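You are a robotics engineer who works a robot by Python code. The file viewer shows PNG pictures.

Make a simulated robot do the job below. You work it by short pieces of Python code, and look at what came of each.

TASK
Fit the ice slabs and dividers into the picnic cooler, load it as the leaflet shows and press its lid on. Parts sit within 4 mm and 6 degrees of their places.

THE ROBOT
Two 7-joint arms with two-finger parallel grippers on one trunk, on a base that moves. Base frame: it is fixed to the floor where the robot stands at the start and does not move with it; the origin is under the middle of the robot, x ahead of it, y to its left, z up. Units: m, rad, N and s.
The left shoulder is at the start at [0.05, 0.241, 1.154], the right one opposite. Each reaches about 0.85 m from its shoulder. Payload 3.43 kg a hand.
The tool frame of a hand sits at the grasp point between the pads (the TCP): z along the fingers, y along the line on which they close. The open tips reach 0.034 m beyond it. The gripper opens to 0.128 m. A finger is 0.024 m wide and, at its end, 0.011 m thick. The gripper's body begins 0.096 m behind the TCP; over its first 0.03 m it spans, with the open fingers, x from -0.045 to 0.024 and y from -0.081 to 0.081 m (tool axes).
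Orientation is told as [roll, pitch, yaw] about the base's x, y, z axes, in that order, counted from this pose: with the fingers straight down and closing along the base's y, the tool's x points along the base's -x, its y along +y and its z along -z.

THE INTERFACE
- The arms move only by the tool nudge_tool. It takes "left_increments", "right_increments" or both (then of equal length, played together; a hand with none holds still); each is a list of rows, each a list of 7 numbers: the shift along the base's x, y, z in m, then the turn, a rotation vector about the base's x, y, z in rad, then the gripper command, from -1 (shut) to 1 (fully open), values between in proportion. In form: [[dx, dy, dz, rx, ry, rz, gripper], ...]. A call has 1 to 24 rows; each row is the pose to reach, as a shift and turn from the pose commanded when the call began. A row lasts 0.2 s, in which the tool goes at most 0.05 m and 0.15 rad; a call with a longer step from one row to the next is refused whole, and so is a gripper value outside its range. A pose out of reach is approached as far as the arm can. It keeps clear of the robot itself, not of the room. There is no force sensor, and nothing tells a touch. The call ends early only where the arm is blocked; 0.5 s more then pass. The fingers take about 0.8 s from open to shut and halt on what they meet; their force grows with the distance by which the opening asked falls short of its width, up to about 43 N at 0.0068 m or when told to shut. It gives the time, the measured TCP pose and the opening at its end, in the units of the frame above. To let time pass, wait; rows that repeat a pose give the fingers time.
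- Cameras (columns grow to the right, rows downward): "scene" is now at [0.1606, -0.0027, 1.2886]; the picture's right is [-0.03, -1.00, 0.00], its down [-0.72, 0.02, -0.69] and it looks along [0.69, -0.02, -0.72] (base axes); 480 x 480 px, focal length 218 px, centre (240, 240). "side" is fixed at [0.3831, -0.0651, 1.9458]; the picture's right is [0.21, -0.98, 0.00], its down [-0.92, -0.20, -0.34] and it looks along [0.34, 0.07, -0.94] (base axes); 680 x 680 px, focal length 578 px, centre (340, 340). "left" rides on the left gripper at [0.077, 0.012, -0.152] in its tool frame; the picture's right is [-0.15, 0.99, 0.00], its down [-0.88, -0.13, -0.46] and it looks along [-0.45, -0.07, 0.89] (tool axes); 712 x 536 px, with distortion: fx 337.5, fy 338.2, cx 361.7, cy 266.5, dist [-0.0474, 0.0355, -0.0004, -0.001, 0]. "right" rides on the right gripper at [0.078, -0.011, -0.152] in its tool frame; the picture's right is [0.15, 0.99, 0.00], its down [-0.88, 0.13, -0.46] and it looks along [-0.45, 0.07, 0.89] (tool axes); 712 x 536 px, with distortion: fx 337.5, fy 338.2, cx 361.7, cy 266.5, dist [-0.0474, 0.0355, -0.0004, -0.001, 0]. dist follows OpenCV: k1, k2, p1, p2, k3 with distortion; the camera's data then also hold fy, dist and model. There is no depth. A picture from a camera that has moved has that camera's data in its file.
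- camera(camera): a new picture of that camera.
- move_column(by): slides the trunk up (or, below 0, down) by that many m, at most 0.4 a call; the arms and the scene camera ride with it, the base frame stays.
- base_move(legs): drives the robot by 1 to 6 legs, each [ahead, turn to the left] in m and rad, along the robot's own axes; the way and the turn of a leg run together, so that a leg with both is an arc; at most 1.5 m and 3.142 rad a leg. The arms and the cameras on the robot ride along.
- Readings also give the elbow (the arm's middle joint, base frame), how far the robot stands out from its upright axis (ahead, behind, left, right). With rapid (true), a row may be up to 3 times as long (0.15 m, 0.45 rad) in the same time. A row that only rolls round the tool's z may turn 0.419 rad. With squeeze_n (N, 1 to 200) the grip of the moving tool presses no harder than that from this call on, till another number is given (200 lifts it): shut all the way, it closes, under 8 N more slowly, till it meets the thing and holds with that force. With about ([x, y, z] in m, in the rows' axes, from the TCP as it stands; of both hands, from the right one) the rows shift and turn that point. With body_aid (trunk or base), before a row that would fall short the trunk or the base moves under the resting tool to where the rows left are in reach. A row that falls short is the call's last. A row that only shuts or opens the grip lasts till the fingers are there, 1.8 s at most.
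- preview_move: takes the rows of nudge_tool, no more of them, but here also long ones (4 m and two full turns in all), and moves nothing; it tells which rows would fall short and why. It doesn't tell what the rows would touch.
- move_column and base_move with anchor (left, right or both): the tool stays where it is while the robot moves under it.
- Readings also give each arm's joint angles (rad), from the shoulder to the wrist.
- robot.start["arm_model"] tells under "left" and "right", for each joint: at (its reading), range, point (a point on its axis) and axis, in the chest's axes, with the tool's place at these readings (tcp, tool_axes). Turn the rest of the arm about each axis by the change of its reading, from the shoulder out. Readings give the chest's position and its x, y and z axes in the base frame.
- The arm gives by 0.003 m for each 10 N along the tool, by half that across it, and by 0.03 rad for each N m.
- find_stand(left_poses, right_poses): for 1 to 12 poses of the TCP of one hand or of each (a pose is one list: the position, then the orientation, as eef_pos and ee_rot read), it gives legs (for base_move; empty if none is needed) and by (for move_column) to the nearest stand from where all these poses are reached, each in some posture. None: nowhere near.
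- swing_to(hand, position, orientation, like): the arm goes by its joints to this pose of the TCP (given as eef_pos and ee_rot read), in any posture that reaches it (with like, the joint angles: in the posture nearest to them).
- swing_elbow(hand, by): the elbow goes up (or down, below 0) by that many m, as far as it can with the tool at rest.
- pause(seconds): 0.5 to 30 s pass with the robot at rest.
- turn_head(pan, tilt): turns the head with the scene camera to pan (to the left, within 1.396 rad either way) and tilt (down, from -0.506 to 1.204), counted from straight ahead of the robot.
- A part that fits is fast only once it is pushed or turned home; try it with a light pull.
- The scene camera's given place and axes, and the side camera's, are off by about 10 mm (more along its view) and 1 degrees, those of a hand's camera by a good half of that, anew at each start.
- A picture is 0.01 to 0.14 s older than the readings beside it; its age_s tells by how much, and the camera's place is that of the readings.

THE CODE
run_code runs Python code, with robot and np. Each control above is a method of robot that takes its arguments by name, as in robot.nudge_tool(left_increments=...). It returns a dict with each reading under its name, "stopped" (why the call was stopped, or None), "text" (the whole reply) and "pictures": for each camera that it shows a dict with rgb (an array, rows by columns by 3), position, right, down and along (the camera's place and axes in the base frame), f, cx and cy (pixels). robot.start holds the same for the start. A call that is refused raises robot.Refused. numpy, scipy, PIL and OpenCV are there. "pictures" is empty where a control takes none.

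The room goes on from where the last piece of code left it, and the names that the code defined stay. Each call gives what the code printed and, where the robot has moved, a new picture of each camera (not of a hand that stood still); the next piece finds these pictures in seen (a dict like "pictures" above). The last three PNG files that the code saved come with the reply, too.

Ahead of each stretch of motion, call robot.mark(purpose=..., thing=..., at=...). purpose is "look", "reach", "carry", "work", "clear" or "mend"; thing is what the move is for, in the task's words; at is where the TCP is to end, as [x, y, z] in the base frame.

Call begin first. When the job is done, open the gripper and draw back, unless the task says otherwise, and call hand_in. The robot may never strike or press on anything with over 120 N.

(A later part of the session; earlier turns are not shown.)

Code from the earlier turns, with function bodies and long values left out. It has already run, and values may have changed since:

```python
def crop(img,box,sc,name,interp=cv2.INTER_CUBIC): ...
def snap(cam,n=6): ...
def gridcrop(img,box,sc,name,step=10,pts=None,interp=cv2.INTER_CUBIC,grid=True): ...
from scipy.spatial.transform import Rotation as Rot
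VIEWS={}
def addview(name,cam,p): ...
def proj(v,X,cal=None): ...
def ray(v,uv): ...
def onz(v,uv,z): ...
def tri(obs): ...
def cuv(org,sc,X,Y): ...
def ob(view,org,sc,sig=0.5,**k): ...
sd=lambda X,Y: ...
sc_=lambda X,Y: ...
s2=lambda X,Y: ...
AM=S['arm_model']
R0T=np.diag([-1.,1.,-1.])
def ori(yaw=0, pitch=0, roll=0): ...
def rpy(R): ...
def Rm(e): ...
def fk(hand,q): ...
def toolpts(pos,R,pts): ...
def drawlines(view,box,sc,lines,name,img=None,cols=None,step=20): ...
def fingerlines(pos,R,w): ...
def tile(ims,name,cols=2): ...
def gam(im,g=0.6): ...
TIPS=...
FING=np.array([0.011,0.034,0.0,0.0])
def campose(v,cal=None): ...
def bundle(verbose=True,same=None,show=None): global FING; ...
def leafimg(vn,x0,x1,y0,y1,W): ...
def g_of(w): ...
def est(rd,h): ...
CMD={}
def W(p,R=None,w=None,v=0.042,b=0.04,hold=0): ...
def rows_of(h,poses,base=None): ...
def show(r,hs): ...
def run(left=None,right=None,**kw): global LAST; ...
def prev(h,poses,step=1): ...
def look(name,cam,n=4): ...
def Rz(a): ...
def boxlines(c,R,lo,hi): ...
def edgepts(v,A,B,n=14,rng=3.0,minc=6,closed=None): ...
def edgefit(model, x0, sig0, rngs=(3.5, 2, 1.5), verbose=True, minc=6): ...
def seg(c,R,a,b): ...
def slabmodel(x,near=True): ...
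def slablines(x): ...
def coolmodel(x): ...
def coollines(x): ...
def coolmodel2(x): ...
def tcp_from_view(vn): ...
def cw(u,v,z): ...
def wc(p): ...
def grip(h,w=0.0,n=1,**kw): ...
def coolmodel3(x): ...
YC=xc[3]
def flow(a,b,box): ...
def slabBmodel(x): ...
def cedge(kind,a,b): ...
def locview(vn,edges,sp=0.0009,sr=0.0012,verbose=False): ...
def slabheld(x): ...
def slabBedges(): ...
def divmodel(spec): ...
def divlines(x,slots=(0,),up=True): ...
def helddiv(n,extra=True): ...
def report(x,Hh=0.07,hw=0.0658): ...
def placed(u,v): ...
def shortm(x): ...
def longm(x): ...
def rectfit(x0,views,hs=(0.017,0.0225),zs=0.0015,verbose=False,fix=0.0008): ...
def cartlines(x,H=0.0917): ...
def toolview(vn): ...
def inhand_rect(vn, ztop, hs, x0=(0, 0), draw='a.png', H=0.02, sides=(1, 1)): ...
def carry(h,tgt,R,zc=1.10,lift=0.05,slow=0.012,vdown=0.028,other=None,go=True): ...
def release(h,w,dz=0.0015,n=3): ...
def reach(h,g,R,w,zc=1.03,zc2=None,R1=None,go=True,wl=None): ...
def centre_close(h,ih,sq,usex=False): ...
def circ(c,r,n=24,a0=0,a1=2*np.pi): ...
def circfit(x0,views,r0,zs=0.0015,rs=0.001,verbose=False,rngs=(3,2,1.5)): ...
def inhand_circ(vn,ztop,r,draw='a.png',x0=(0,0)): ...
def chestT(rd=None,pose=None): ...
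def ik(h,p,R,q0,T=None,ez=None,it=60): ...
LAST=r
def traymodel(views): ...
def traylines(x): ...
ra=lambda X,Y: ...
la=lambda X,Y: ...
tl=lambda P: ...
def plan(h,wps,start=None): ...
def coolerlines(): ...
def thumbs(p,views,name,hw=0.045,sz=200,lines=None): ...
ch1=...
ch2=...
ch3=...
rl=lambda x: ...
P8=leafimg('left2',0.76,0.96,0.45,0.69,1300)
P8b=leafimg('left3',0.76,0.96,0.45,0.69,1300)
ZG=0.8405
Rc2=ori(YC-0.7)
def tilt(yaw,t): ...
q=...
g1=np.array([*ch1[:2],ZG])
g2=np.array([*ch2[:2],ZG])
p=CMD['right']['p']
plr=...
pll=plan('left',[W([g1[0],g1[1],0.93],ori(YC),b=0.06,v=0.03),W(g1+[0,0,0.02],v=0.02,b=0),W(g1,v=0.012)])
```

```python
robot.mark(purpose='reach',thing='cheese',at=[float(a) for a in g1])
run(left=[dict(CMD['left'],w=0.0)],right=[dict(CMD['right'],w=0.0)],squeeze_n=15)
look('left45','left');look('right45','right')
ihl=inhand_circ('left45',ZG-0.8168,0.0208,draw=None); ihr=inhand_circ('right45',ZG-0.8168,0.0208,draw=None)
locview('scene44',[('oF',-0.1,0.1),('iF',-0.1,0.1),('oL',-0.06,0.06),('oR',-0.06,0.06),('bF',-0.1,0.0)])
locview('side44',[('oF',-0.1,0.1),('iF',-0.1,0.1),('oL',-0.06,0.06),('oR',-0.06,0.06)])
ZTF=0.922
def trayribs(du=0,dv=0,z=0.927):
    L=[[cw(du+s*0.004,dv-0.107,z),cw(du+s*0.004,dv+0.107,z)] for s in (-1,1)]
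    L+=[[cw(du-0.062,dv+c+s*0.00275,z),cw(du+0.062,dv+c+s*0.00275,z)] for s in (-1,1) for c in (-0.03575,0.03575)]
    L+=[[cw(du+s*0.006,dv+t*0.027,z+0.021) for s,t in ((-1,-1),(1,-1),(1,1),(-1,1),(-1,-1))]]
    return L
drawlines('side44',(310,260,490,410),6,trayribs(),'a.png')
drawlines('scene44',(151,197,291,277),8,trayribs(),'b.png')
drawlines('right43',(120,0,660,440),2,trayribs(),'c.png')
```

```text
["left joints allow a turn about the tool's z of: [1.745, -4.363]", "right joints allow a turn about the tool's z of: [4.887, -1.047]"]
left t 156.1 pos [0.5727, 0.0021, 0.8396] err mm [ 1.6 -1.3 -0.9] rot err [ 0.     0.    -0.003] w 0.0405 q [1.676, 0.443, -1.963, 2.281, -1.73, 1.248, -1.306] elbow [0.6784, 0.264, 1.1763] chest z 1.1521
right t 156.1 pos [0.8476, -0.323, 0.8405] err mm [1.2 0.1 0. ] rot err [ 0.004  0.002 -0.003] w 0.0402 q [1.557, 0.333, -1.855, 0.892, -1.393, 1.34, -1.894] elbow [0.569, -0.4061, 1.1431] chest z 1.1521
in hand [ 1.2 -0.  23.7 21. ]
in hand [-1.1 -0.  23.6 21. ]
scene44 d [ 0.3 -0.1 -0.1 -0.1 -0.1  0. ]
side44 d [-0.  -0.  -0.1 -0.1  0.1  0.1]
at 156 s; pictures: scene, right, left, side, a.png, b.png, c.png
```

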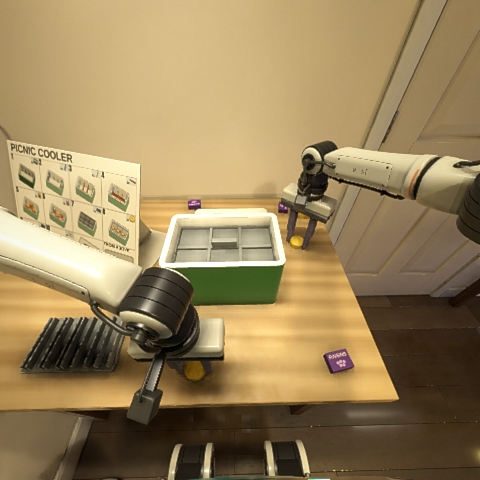

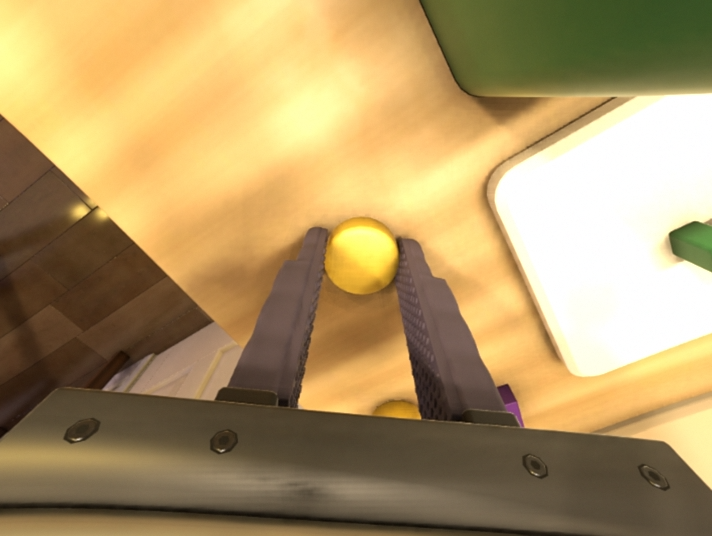

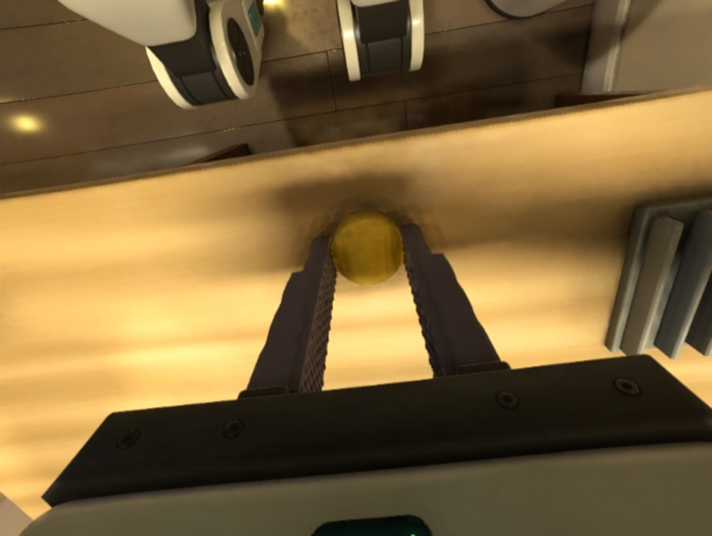

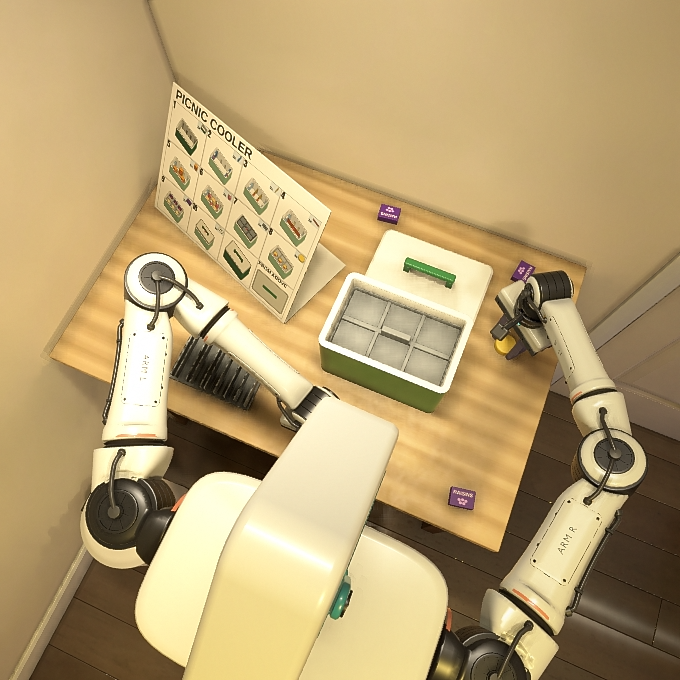

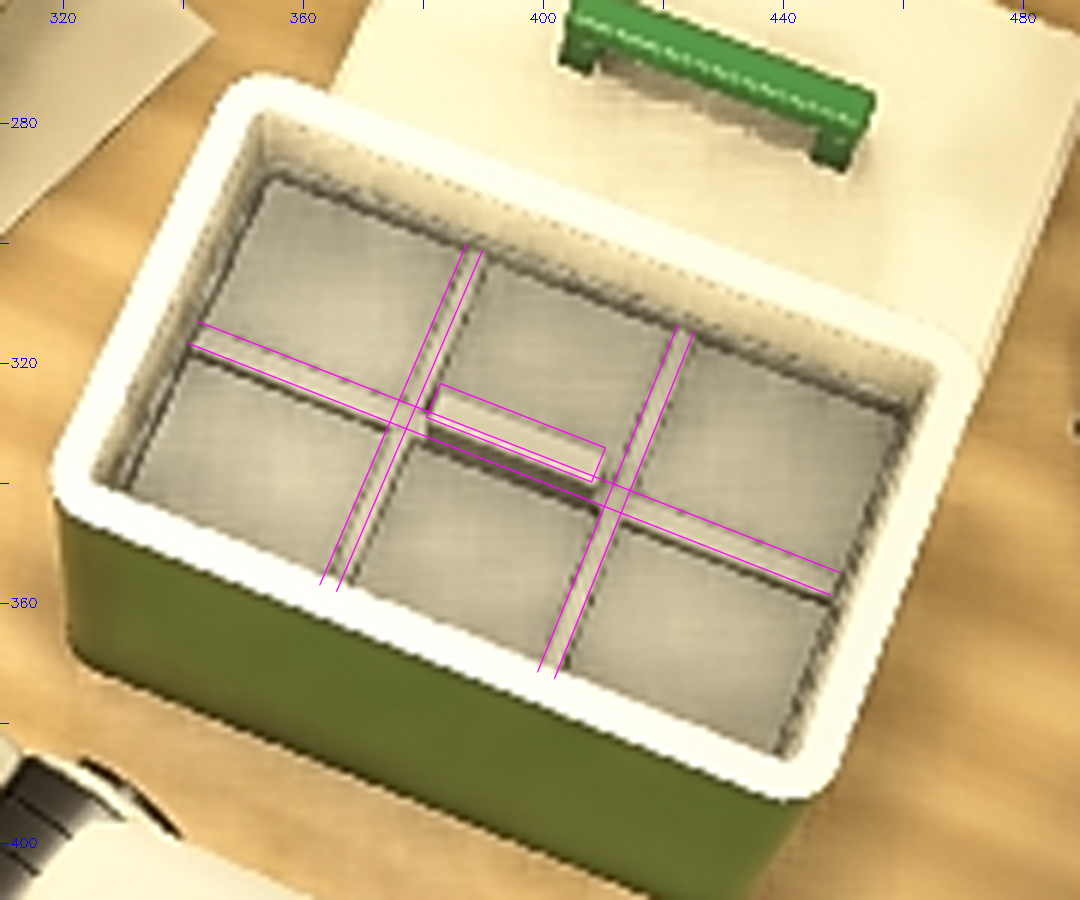

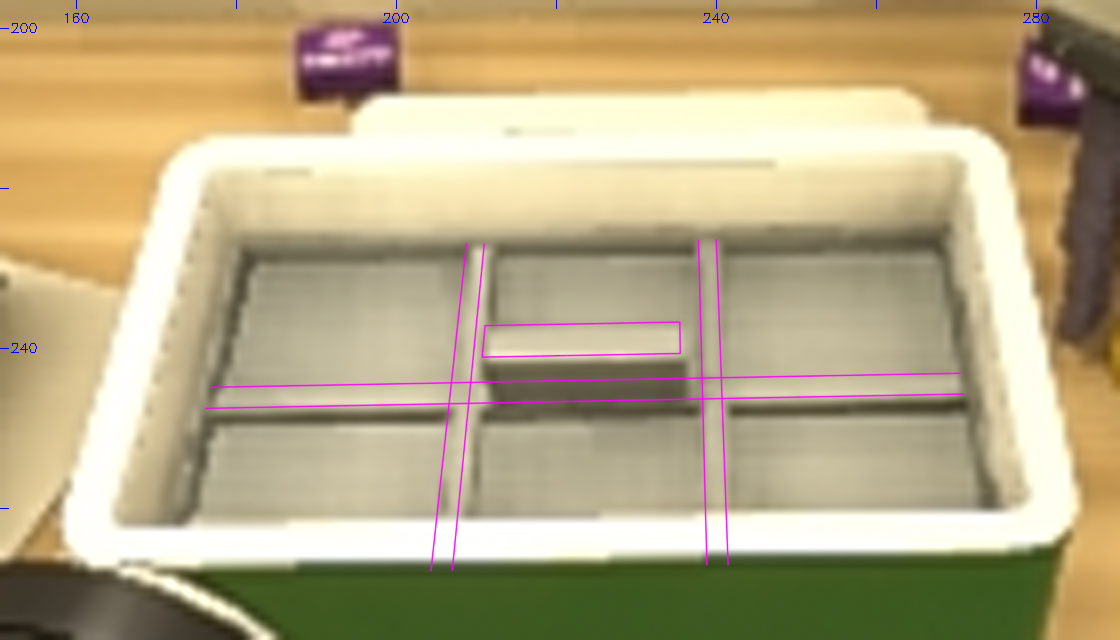

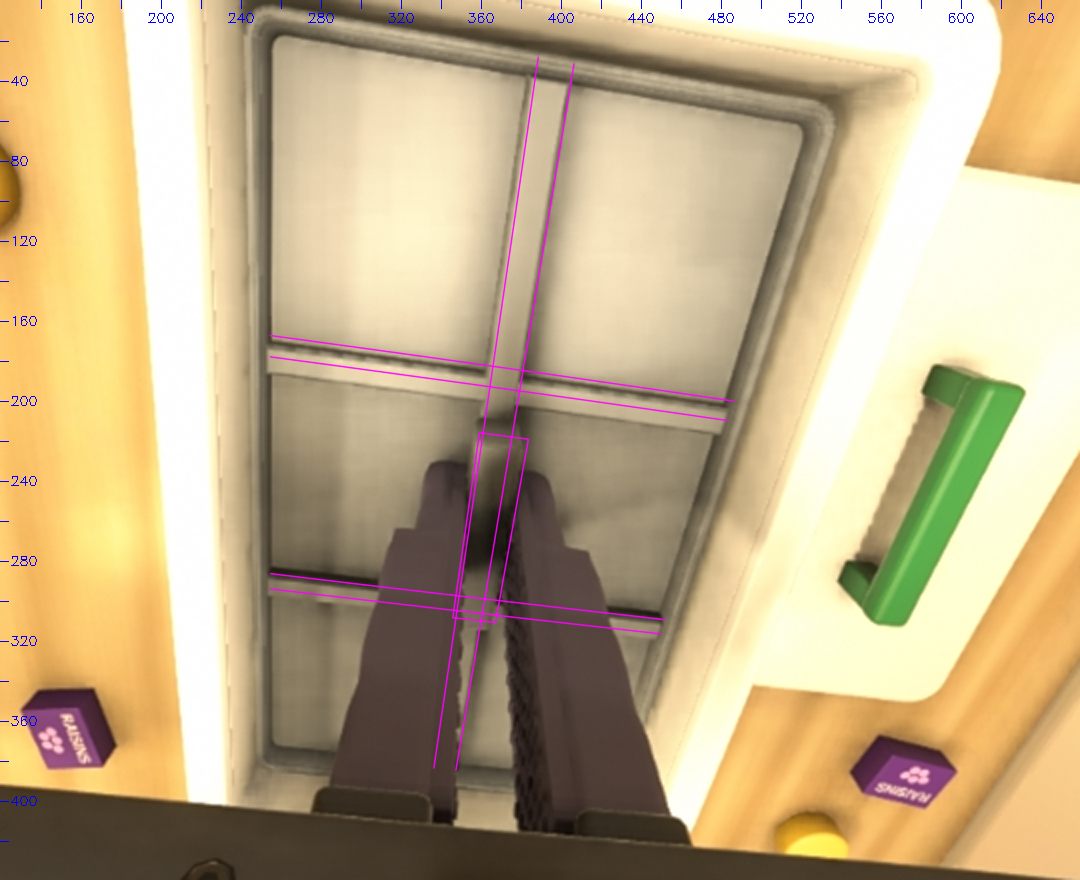

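```python
DU,DV=-0.0005,-0.001
def pocket(i,j,z=0.921): return cw(DU+i*0.0325,DV+j*0.0715,z)
DZ=0.121
Rl=ori(YC)
tl=pocket(-1,1,ZG+DZ)-Rl@np.array([ihl[0],0,0])
robot.mark(purpose='carry',thing='cheese',at=[float(a) for a in tl])
pl=carry('left',tl+[0,0,0.003],Rl,zc=1.03,lift=0.02,slow=0.012,vdown=0.022,go=False)
prev('left',pl); print(np.round([wc(q['p']) for q in pl],3))
run(left=pl)
look('left46','left');look('scene46','scene');look('side46','side')
ih=inhand_circ('left46',ZG-0.8168,0.0208,draw=None)
drawlines('left46',(0,0,712,440),2,trayribs(-0.001,-0.0017,0.926)+coolerlines()+[circ(pocket(-1,1,0.938+0.003),0.0208)],'a.png')
```

```text
14 rows: every row is in reach
[[-0.216  0.058  0.857]
 [-0.216  0.058  0.897]
 [-0.216  0.058  0.938]
 [-0.216  0.058  0.979]
 [-0.21   0.058  1.019]
 [-0.172  0.061  1.03 ]
 [-0.13   0.064  1.03 ]
 [-0.089  0.067  1.03 ]
 [-0.048  0.069  1.028]
 [-0.032  0.07   1.009]
 [-0.032  0.07   0.987]
 [-0.032  0.071  0.976]
 [-0.032  0.07   0.968]
 [-0.032  0.07   0.964]]
["left joints allow a turn about the tool's z of: [1.047, -5.411]"]
left t 159.5 pos [0.7552, -0.0184, 0.9645] err mm [0.3 0.1 0. ] rot err [0.003 0.003 0.003] w 0.0087 q [1.799, 0.457, -1.721, 1.651, -1.367, 1.51, -1.974] elbow [0.6711, 0.269, 1.2144] chest z 1.1524
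in hand [-2.3  0.5 23.6 20.7]
at 160 s; pictures: scene, left, side, a.png
```

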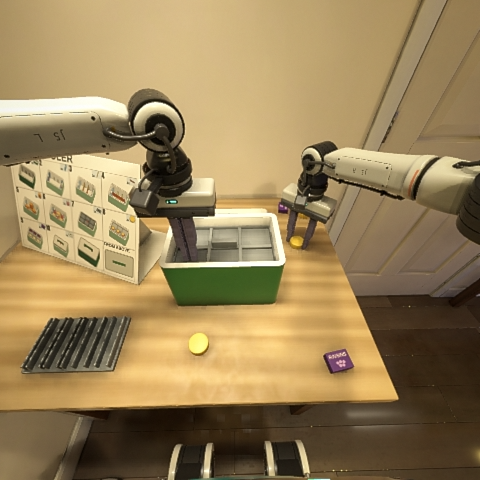

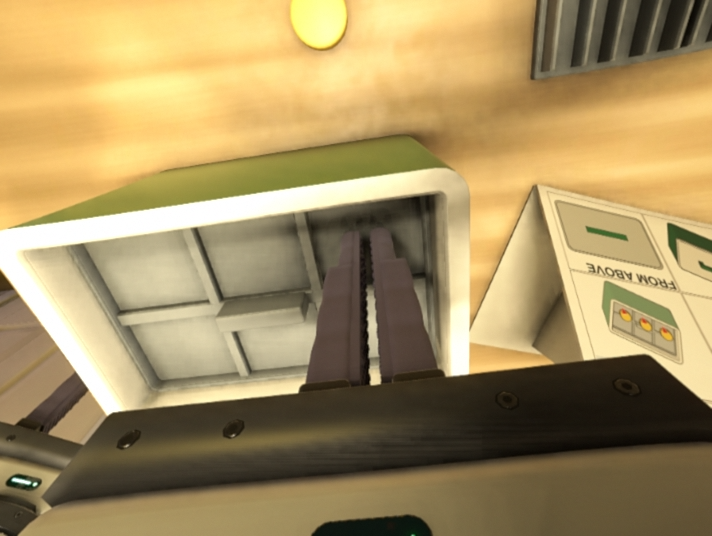

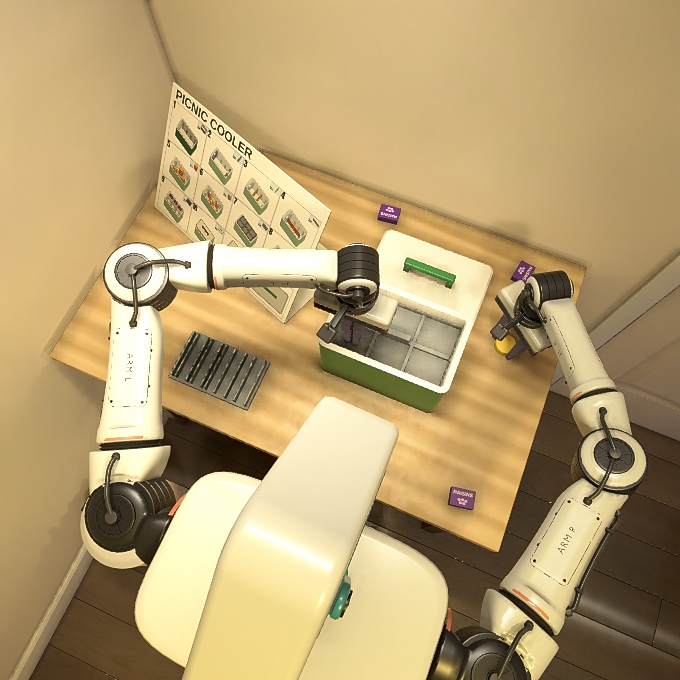

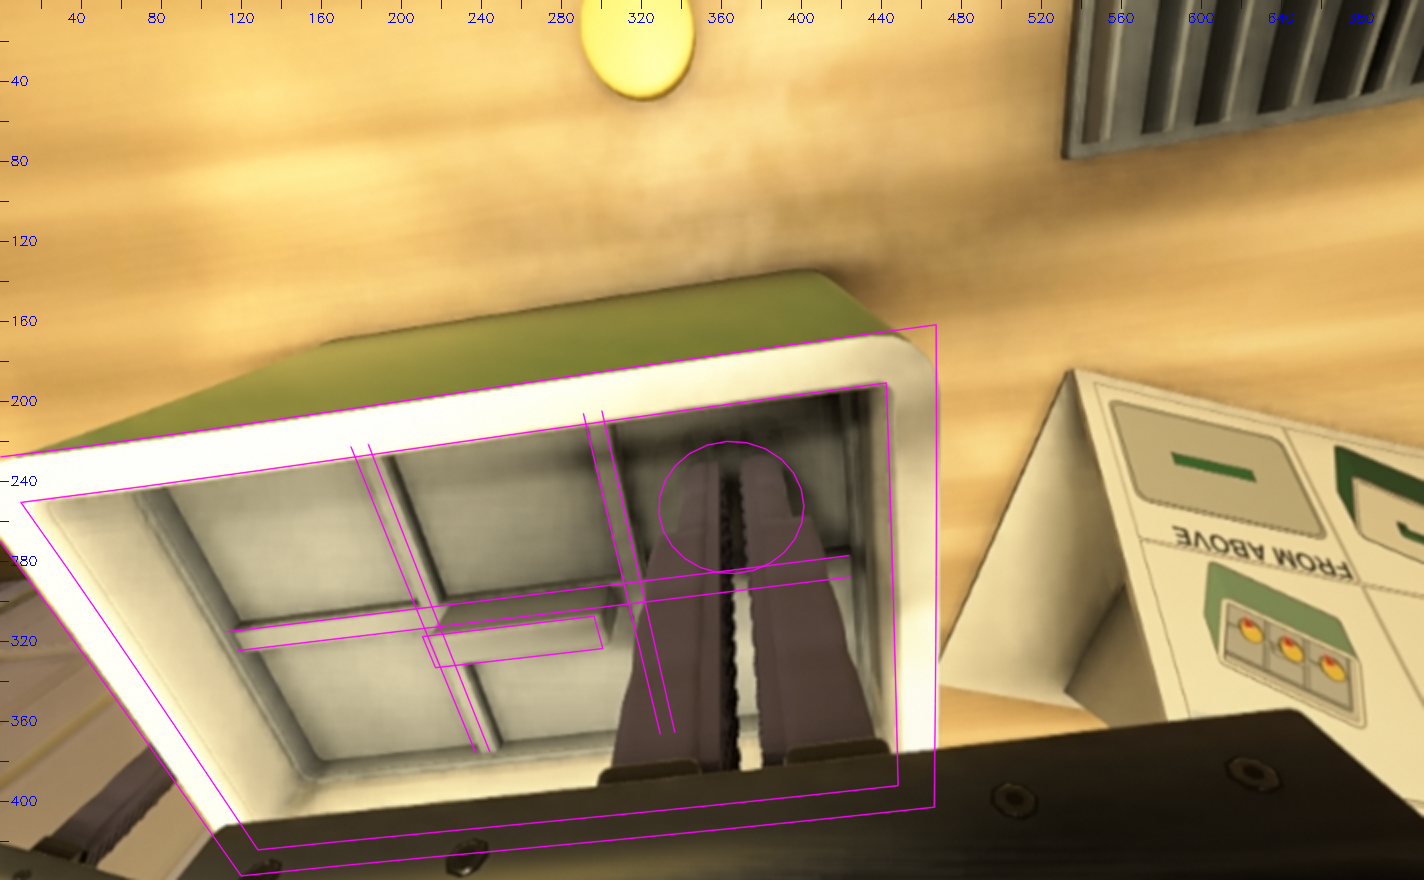

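```python
r=robot.camera(camera='left'); print({k:r[k] for k in r if k in('clock','left_width','right_width')}, r['text'][:400])
look('left47','left');look('scene47','scene');look('right47','right')
p1=onz('scene47',np.array([198.5,343.5]),0.8168); print(p1)
ch1b=circfit([p1[0],p1[1],0.8168],['scene47','scene46','left47','left46'],0.0208,zs=0.001); print(ch1b, wc(ch1b[:3]))
a=gridcrop(gam(VIEWS['left45']['rgb'],0.6) if 'gam' in globals() else VIEWS['left45']['rgb'],(290,190,450,320),4,None)
b=gridcrop(VIEWS['right47']['rgb'],(280,190,440,320),4,None)
c=drawlines('scene47',(178,325,218,365),13,[circ(ch1b[:3],ch1b[3])],None)
d=drawlines('left47',(260,0,380,100),5,[circ(ch1b[:3],ch1b[3])],None)
tile([a,b,c,d],'a.png')
gridcrop(VIEWS['scene47']['rgb'],(275,205,325,260),16,'b.png')
```

```text
{} taken
[ 0.6115 -0.0082  0.8168]
[ 0.6145 -0.0062  0.8161  0.0207] [-0.1721  0.0565  0.8161]
at 160 s; pictures: a.png, b.png
```

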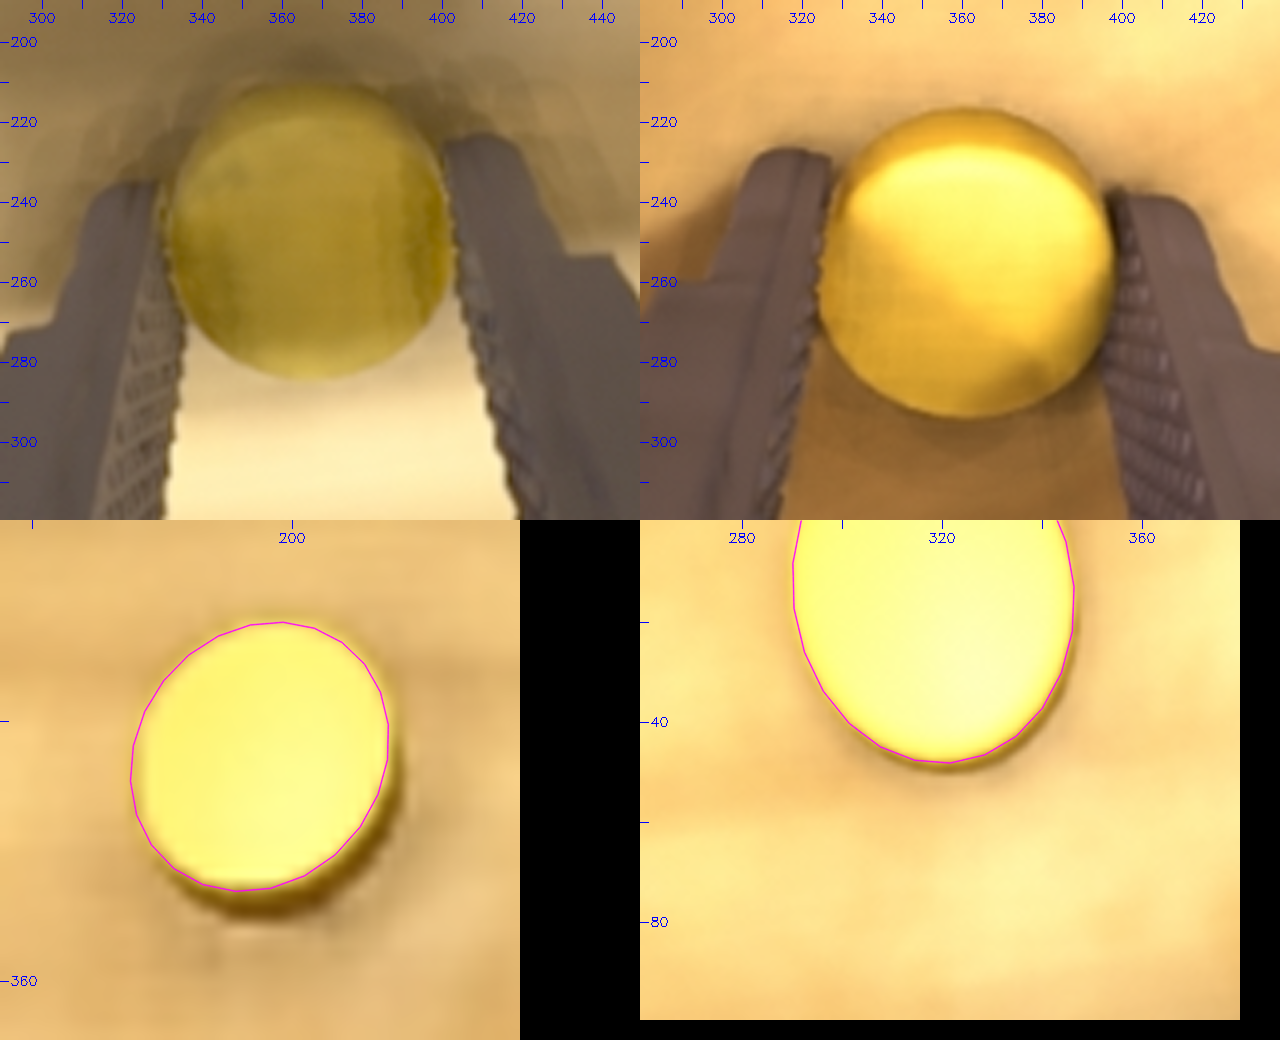

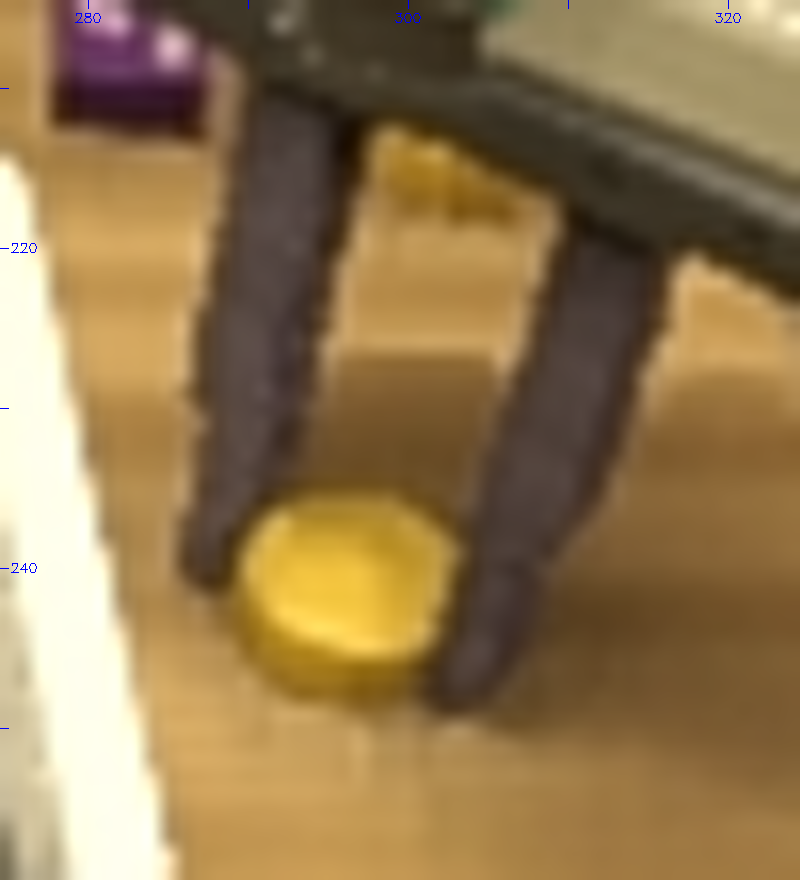

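```python
a=gridcrop(gam(VIEWS['left46']['rgb'],0.6),(290,190,450,400),3,None)
b=gridcrop(gam(VIEWS['left47']['rgb'],0.6),(290,190,450,400),3,None)
c=gridcrop(gam(seen['left']['rgb'],0.6),(290,190,450,400),3,None)
tile([a,b,c],'a.png',cols=3)
def fingerlines(p,R,w):
    L=[]
    for s in (-1,1):
        L+=boxlines(np.array(p),R,[-0.0116,min(s*w/2,s*(w/2+0.011)),-0.003],[0.0116,max(s*w/2,s*(w/2+0.011)),0.034])
    return L
v=VIEWS['right45']
L=fingerlines(v['tcp'],v['Rt'],v['w'])+[circ([*ch2[:2],z],0.021) for z in (0.8,0.8168)]
drawlines('scene47',(275,205,325,260),16,L,'b.png')
drawlines('right47',(280,190,440,320),7,L,'c.png')
print(robot.preview_move(left_increments=[[0,0,0.01,0,0,0,-1]]).keys())
```

```text
dict_keys(['stopped', 'text', 'every row is in reach', 'pictures'])
at 160 s; pictures: scene, side, a.png, b.png, c.png
```

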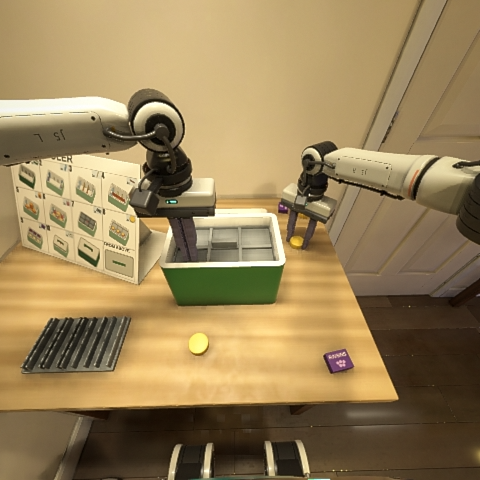

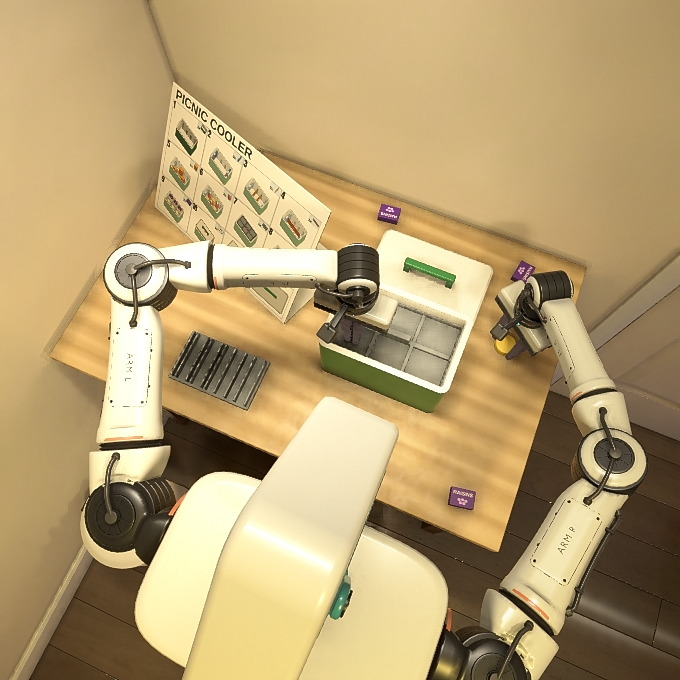

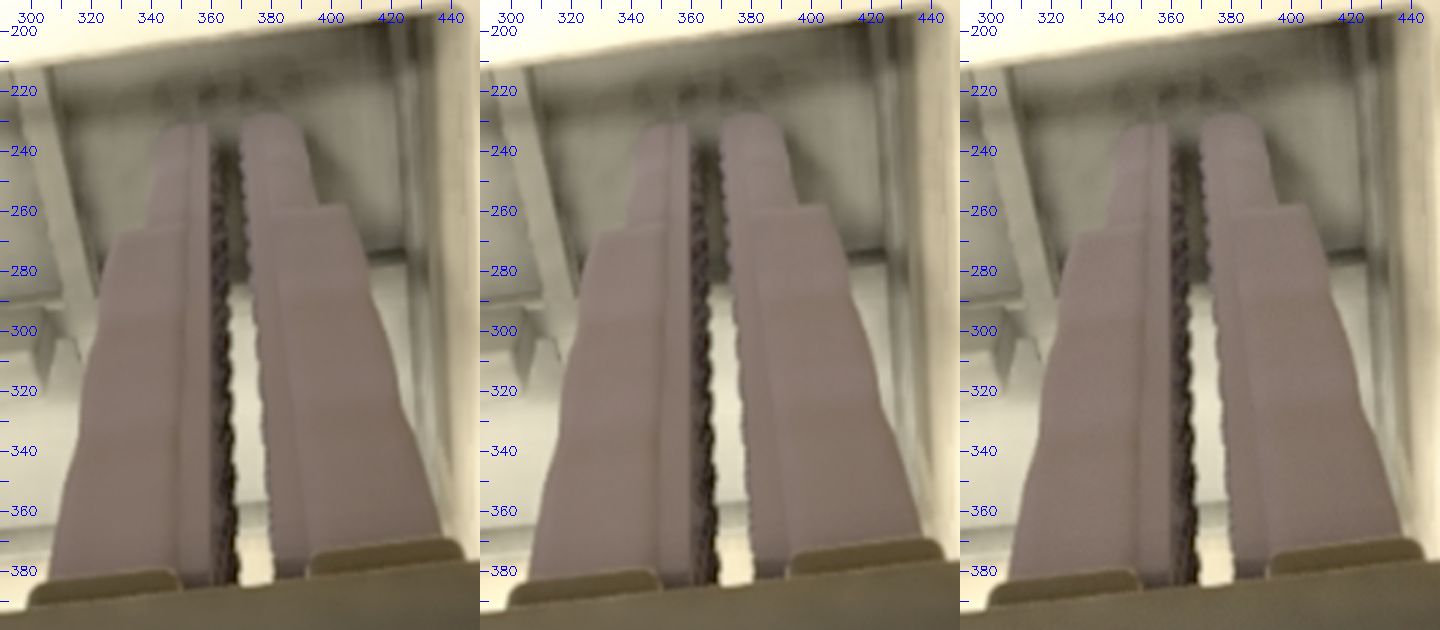

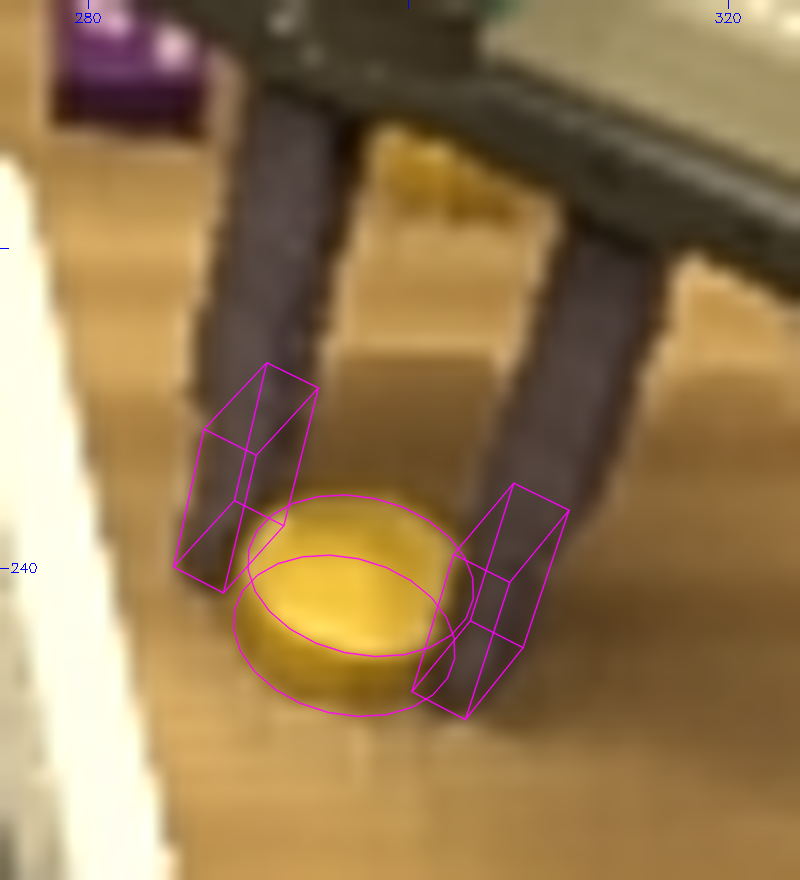

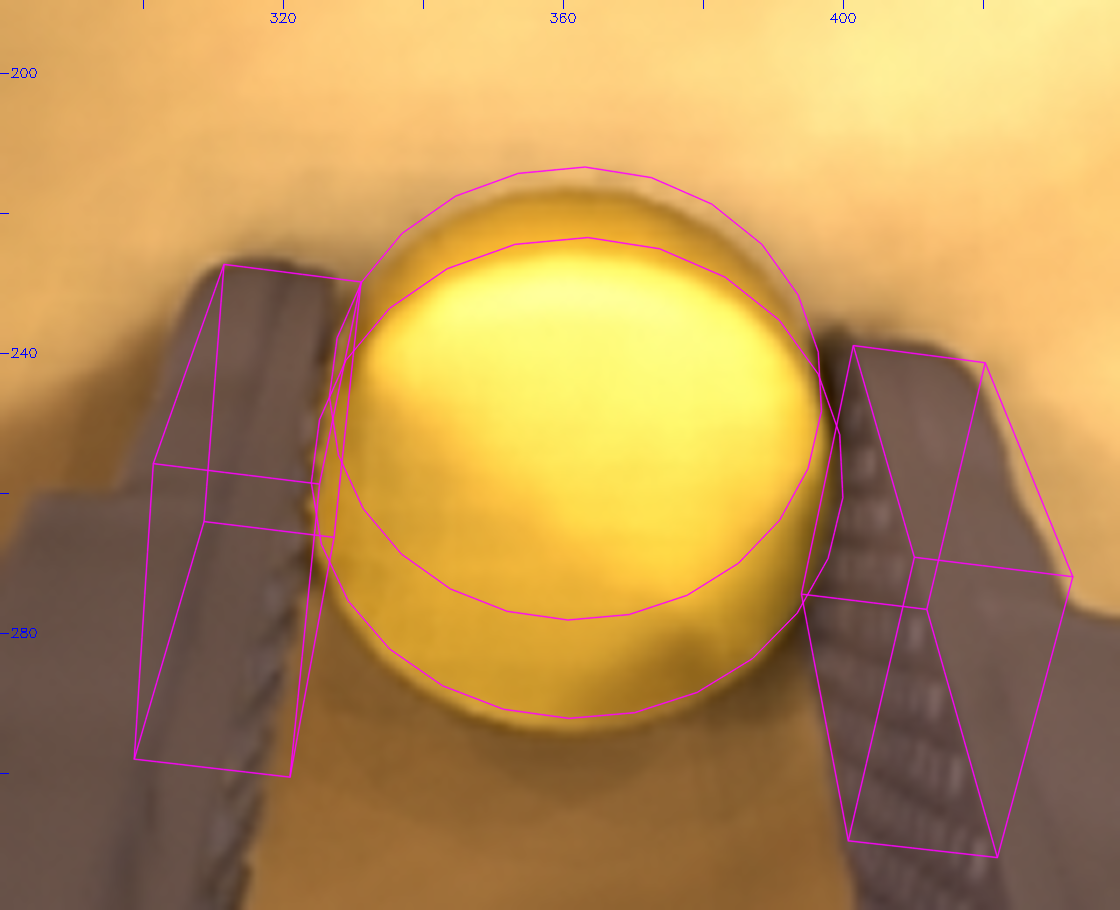

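```python
ZG=0.8362
g1=np.array([ch1b[0]-0.001,ch1b[1]+0.0008,ZG])
p=CMD['left']['p']
pll=plan('left',[W([p[0],p[1],1.025],v=0.03,b=0.025),W([g1[0],g1[1],1.015],ori(YC),0.062,b=0.04),W(g1+[0,0,0.02],v=0.028,b=0),W(g1,v=0.010)])
q0=dict(CMD['right']); Rr=q0['R']
gr=q0['p']+Rr@np.array([ihr[0],0,0]); gr[2]=ZG-0.0004
plr=[q0]*(len(pll)-6)+[dict(q0,w=0.052)]*4+[dict(q0,w=0.052,p=gr)]*2
prev('left',pll); print(np.round([list(wc(q['p']))+[q['w']] for q in pll],3))
robot.mark(purpose='mend',thing='cheese',at=[float(a) for a in g1])
run(left=pll,right=plr)
look('left48','left');look('right48','right')
ihl=inhand_circ('left48',ZG-0.8168,0.0208,draw='a.png'); ihr=inhand_circ('right48',ZG-0.8168,0.0208,draw='b.png')
```

```text
14 rows: every row is in reach
[[-0.032  0.07   0.98   0.   ]
 [-0.033  0.07   1.009  0.   ]
 [-0.061  0.068  1.023  0.062]
 [-0.101  0.064  1.02   0.062]
 [-0.14   0.06   1.017  0.062]
 [-0.169  0.058  0.998  0.062]
 [-0.173  0.057  0.972  0.062]
 [-0.173  0.057  0.945  0.062]
 [-0.173  0.057  0.919  0.062]
 [-0.173  0.057  0.892  0.062]
 [-0.173  0.057  0.865  0.062]
 [-0.173  0.057  0.85   0.062]
 [-0.173  0.057  0.84   0.062]
 [-0.173  0.057  0.836  0.062]]
["left joints allow a turn about the tool's z of: [1.571, -4.538]", "right joints allow a turn about the tool's z of: [4.887, -1.047]"]
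left t 162.8 pos [0.6132, -0.005, 0.8365] err mm [-0.3  0.4  0.3] rot err [ 0.001 -0.002  0.002] w 0.062 q [1.644, 0.468, -1.939, 2.147, -1.703, 1.255, -1.457] elbow [0.678, 0.2755, 1.1674] chest z 1.1528
right t 162.8 pos [0.8481, -0.3245, 0.8356] err mm [ 1.1 -0.5 -0.2] rot err [ 0.004  0.002 -0.003] w 0.052 q [1.545, 0.332, -1.857, 0.885, -1.396, 1.332, -1.899] elbow [0.5667, -0.4064, 1.1399] chest z 1.1528
in hand [-1.6 -1.5 19.3 21.1]
in hand [-0.1  1.1 19.3 21. ]
at 163 s; pictures: scene, right, left, side, a.png, b.png
```

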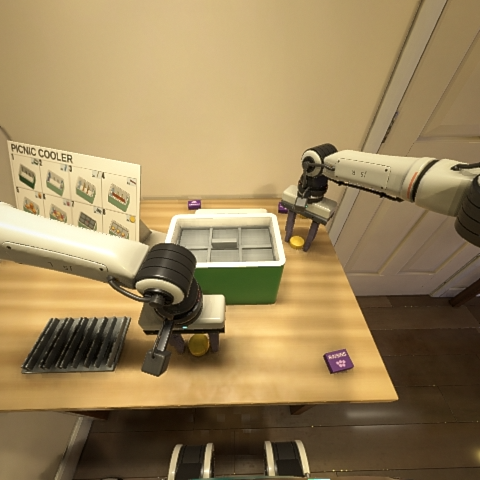

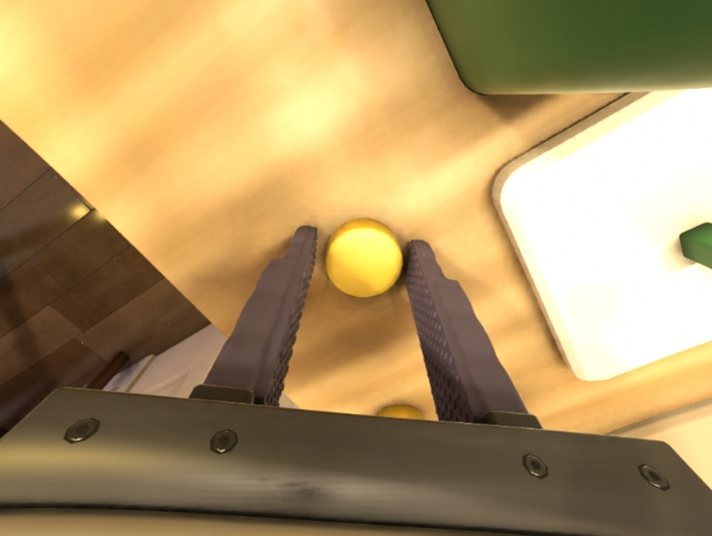

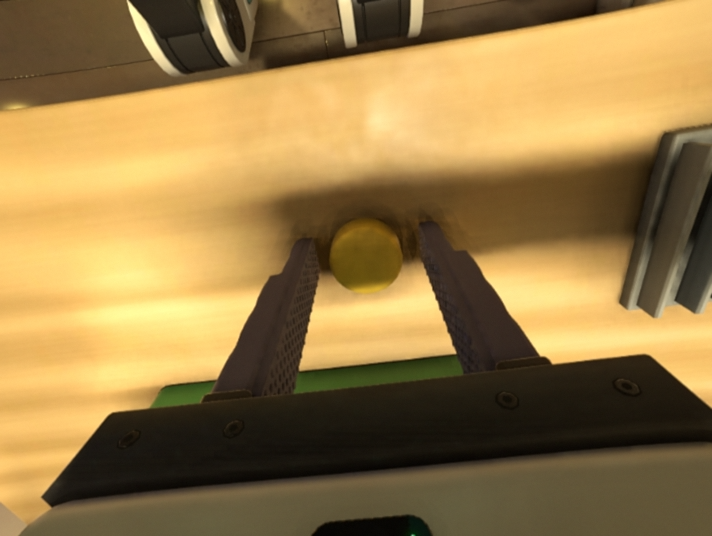

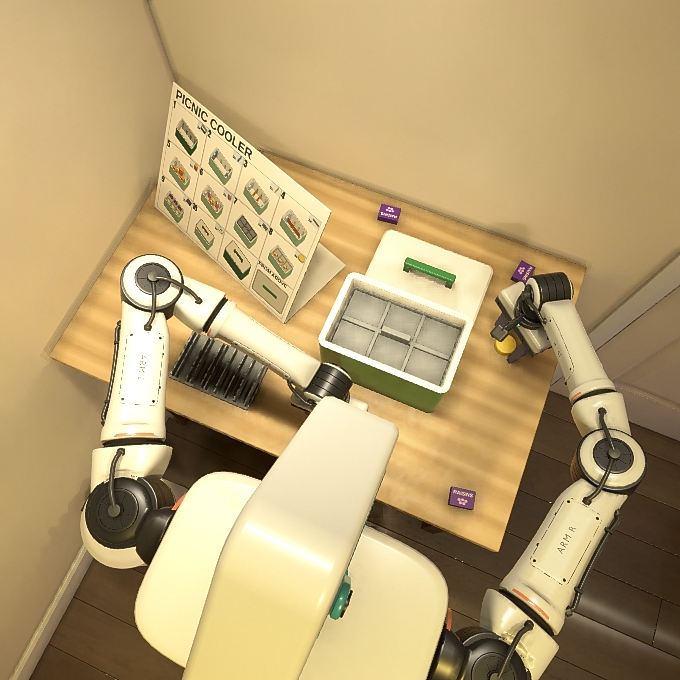

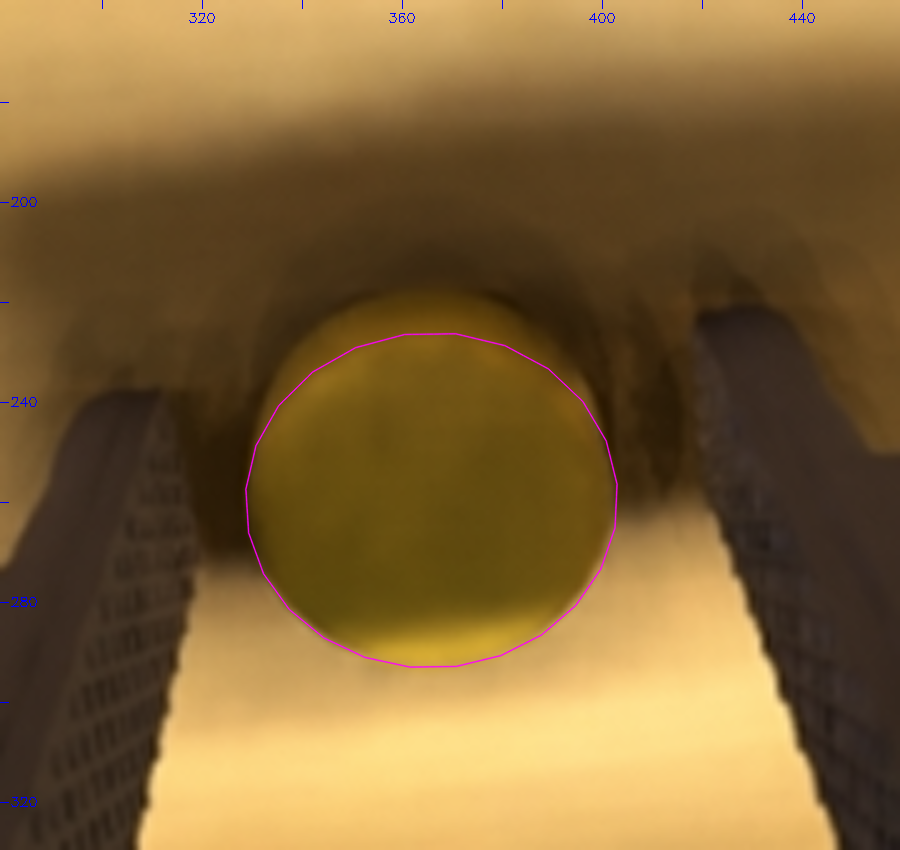

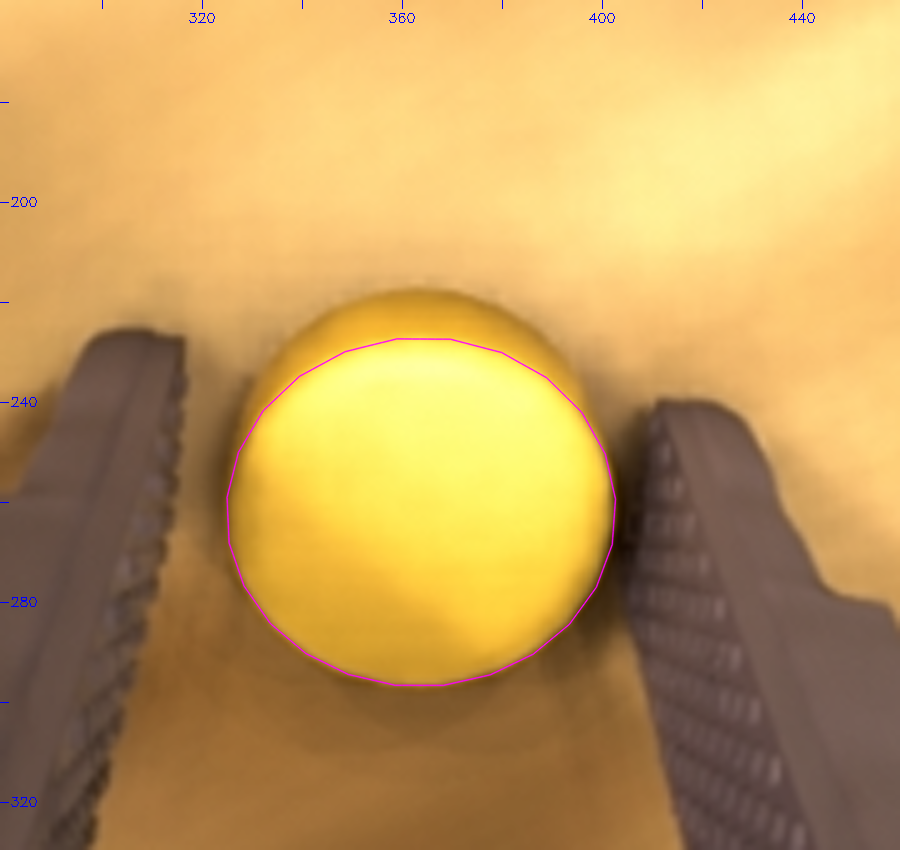

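```python
ql=dict(CMD['left']); ql['p']=ql['p']+ql['R']@np.array([ihl[0],ihl[1],0.0006])
qr=dict(CMD['right'])
robot.mark(purpose='mend',thing='cheese',at=[float(a) for a in ql['p']])
run(left=[ql,dict(ql,w=0.0)],right=[qr,dict(qr,w=0.0)],squeeze_n=22)
look('left49','left');look('right49','right')
ihl=inhand_circ('left49',ZG-0.0006-0.8168,0.0208,draw=None); ihr=inhand_circ('right49',ZG-0.0006-0.8168,0.0208,draw=None)
ZGL=LAST['left_eef_pos'][2]; ZGR=LAST['right_eef_pos'][2]
p=CMD['left']['p']
robot.mark(purpose='carry',thing='cheese',at=[float(a) for a in pocket(-1,1,ZG+DZ)])
run(left=[dict(CMD['left'],p=p+[0,0,d]) for d in (0.005,0.013,0.02)])
look('left50','left')
ih=inhand_circ('left50',ZG-0.0006-0.8168,0.0208,draw=None)
tile([gridcrop(gam(VIEWS[k]['rgb'],0.6),(290,190,450,320),4,None) for k in ('left49','left50')],'a.png')
```

```text
["left joints allow a turn about the tool's z of: [1.571, -4.538]", "right joints allow a turn about the tool's z of: [4.887, -1.047]"]
left t 164.7 pos [0.614, -0.0081, 0.8368] err mm [-0.8 -1.   1.2] rot err [-0.001 -0.002  0.002] w 0.0402 q [1.642, 0.463, -1.936, 2.138, -1.7, 1.255, -1.461] elbow [0.68, 0.2727, 1.1662] chest z 1.1528
right t 164.7 pos [0.8481, -0.3244, 0.8355] err mm [ 1.1 -0.4 -0.3] rot err [ 0.005  0.002 -0.003] w 0.0401 q [1.545, 0.332, -1.857, 0.885, -1.396, 1.332, -1.899] elbow [0.5667, -0.4064, 1.1399] chest z 1.1528
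in hand [ 0.3  0.  18.8 21. ]
in hand [-0.  -0.  18.8 21. ]
["left joints allow a turn about the tool's z of: [1.396, -4.538]"]
left t 165.7 pos [0.6145, -0.0052, 0.8565] err mm [-0.3  1.9  0.9] rot err [-0.001 -0.002  0.002] w 0.0402 q [1.681, 0.478, -1.899, 2.159, -1.646, 1.285, -1.47] elbow [0.6763, 0.2763, 1.1787] chest z 1.1528
in hand [ 0.2 -0.1 18.8 20.8]
at 166 s; pictures: scene, right, left, side, a.png
```

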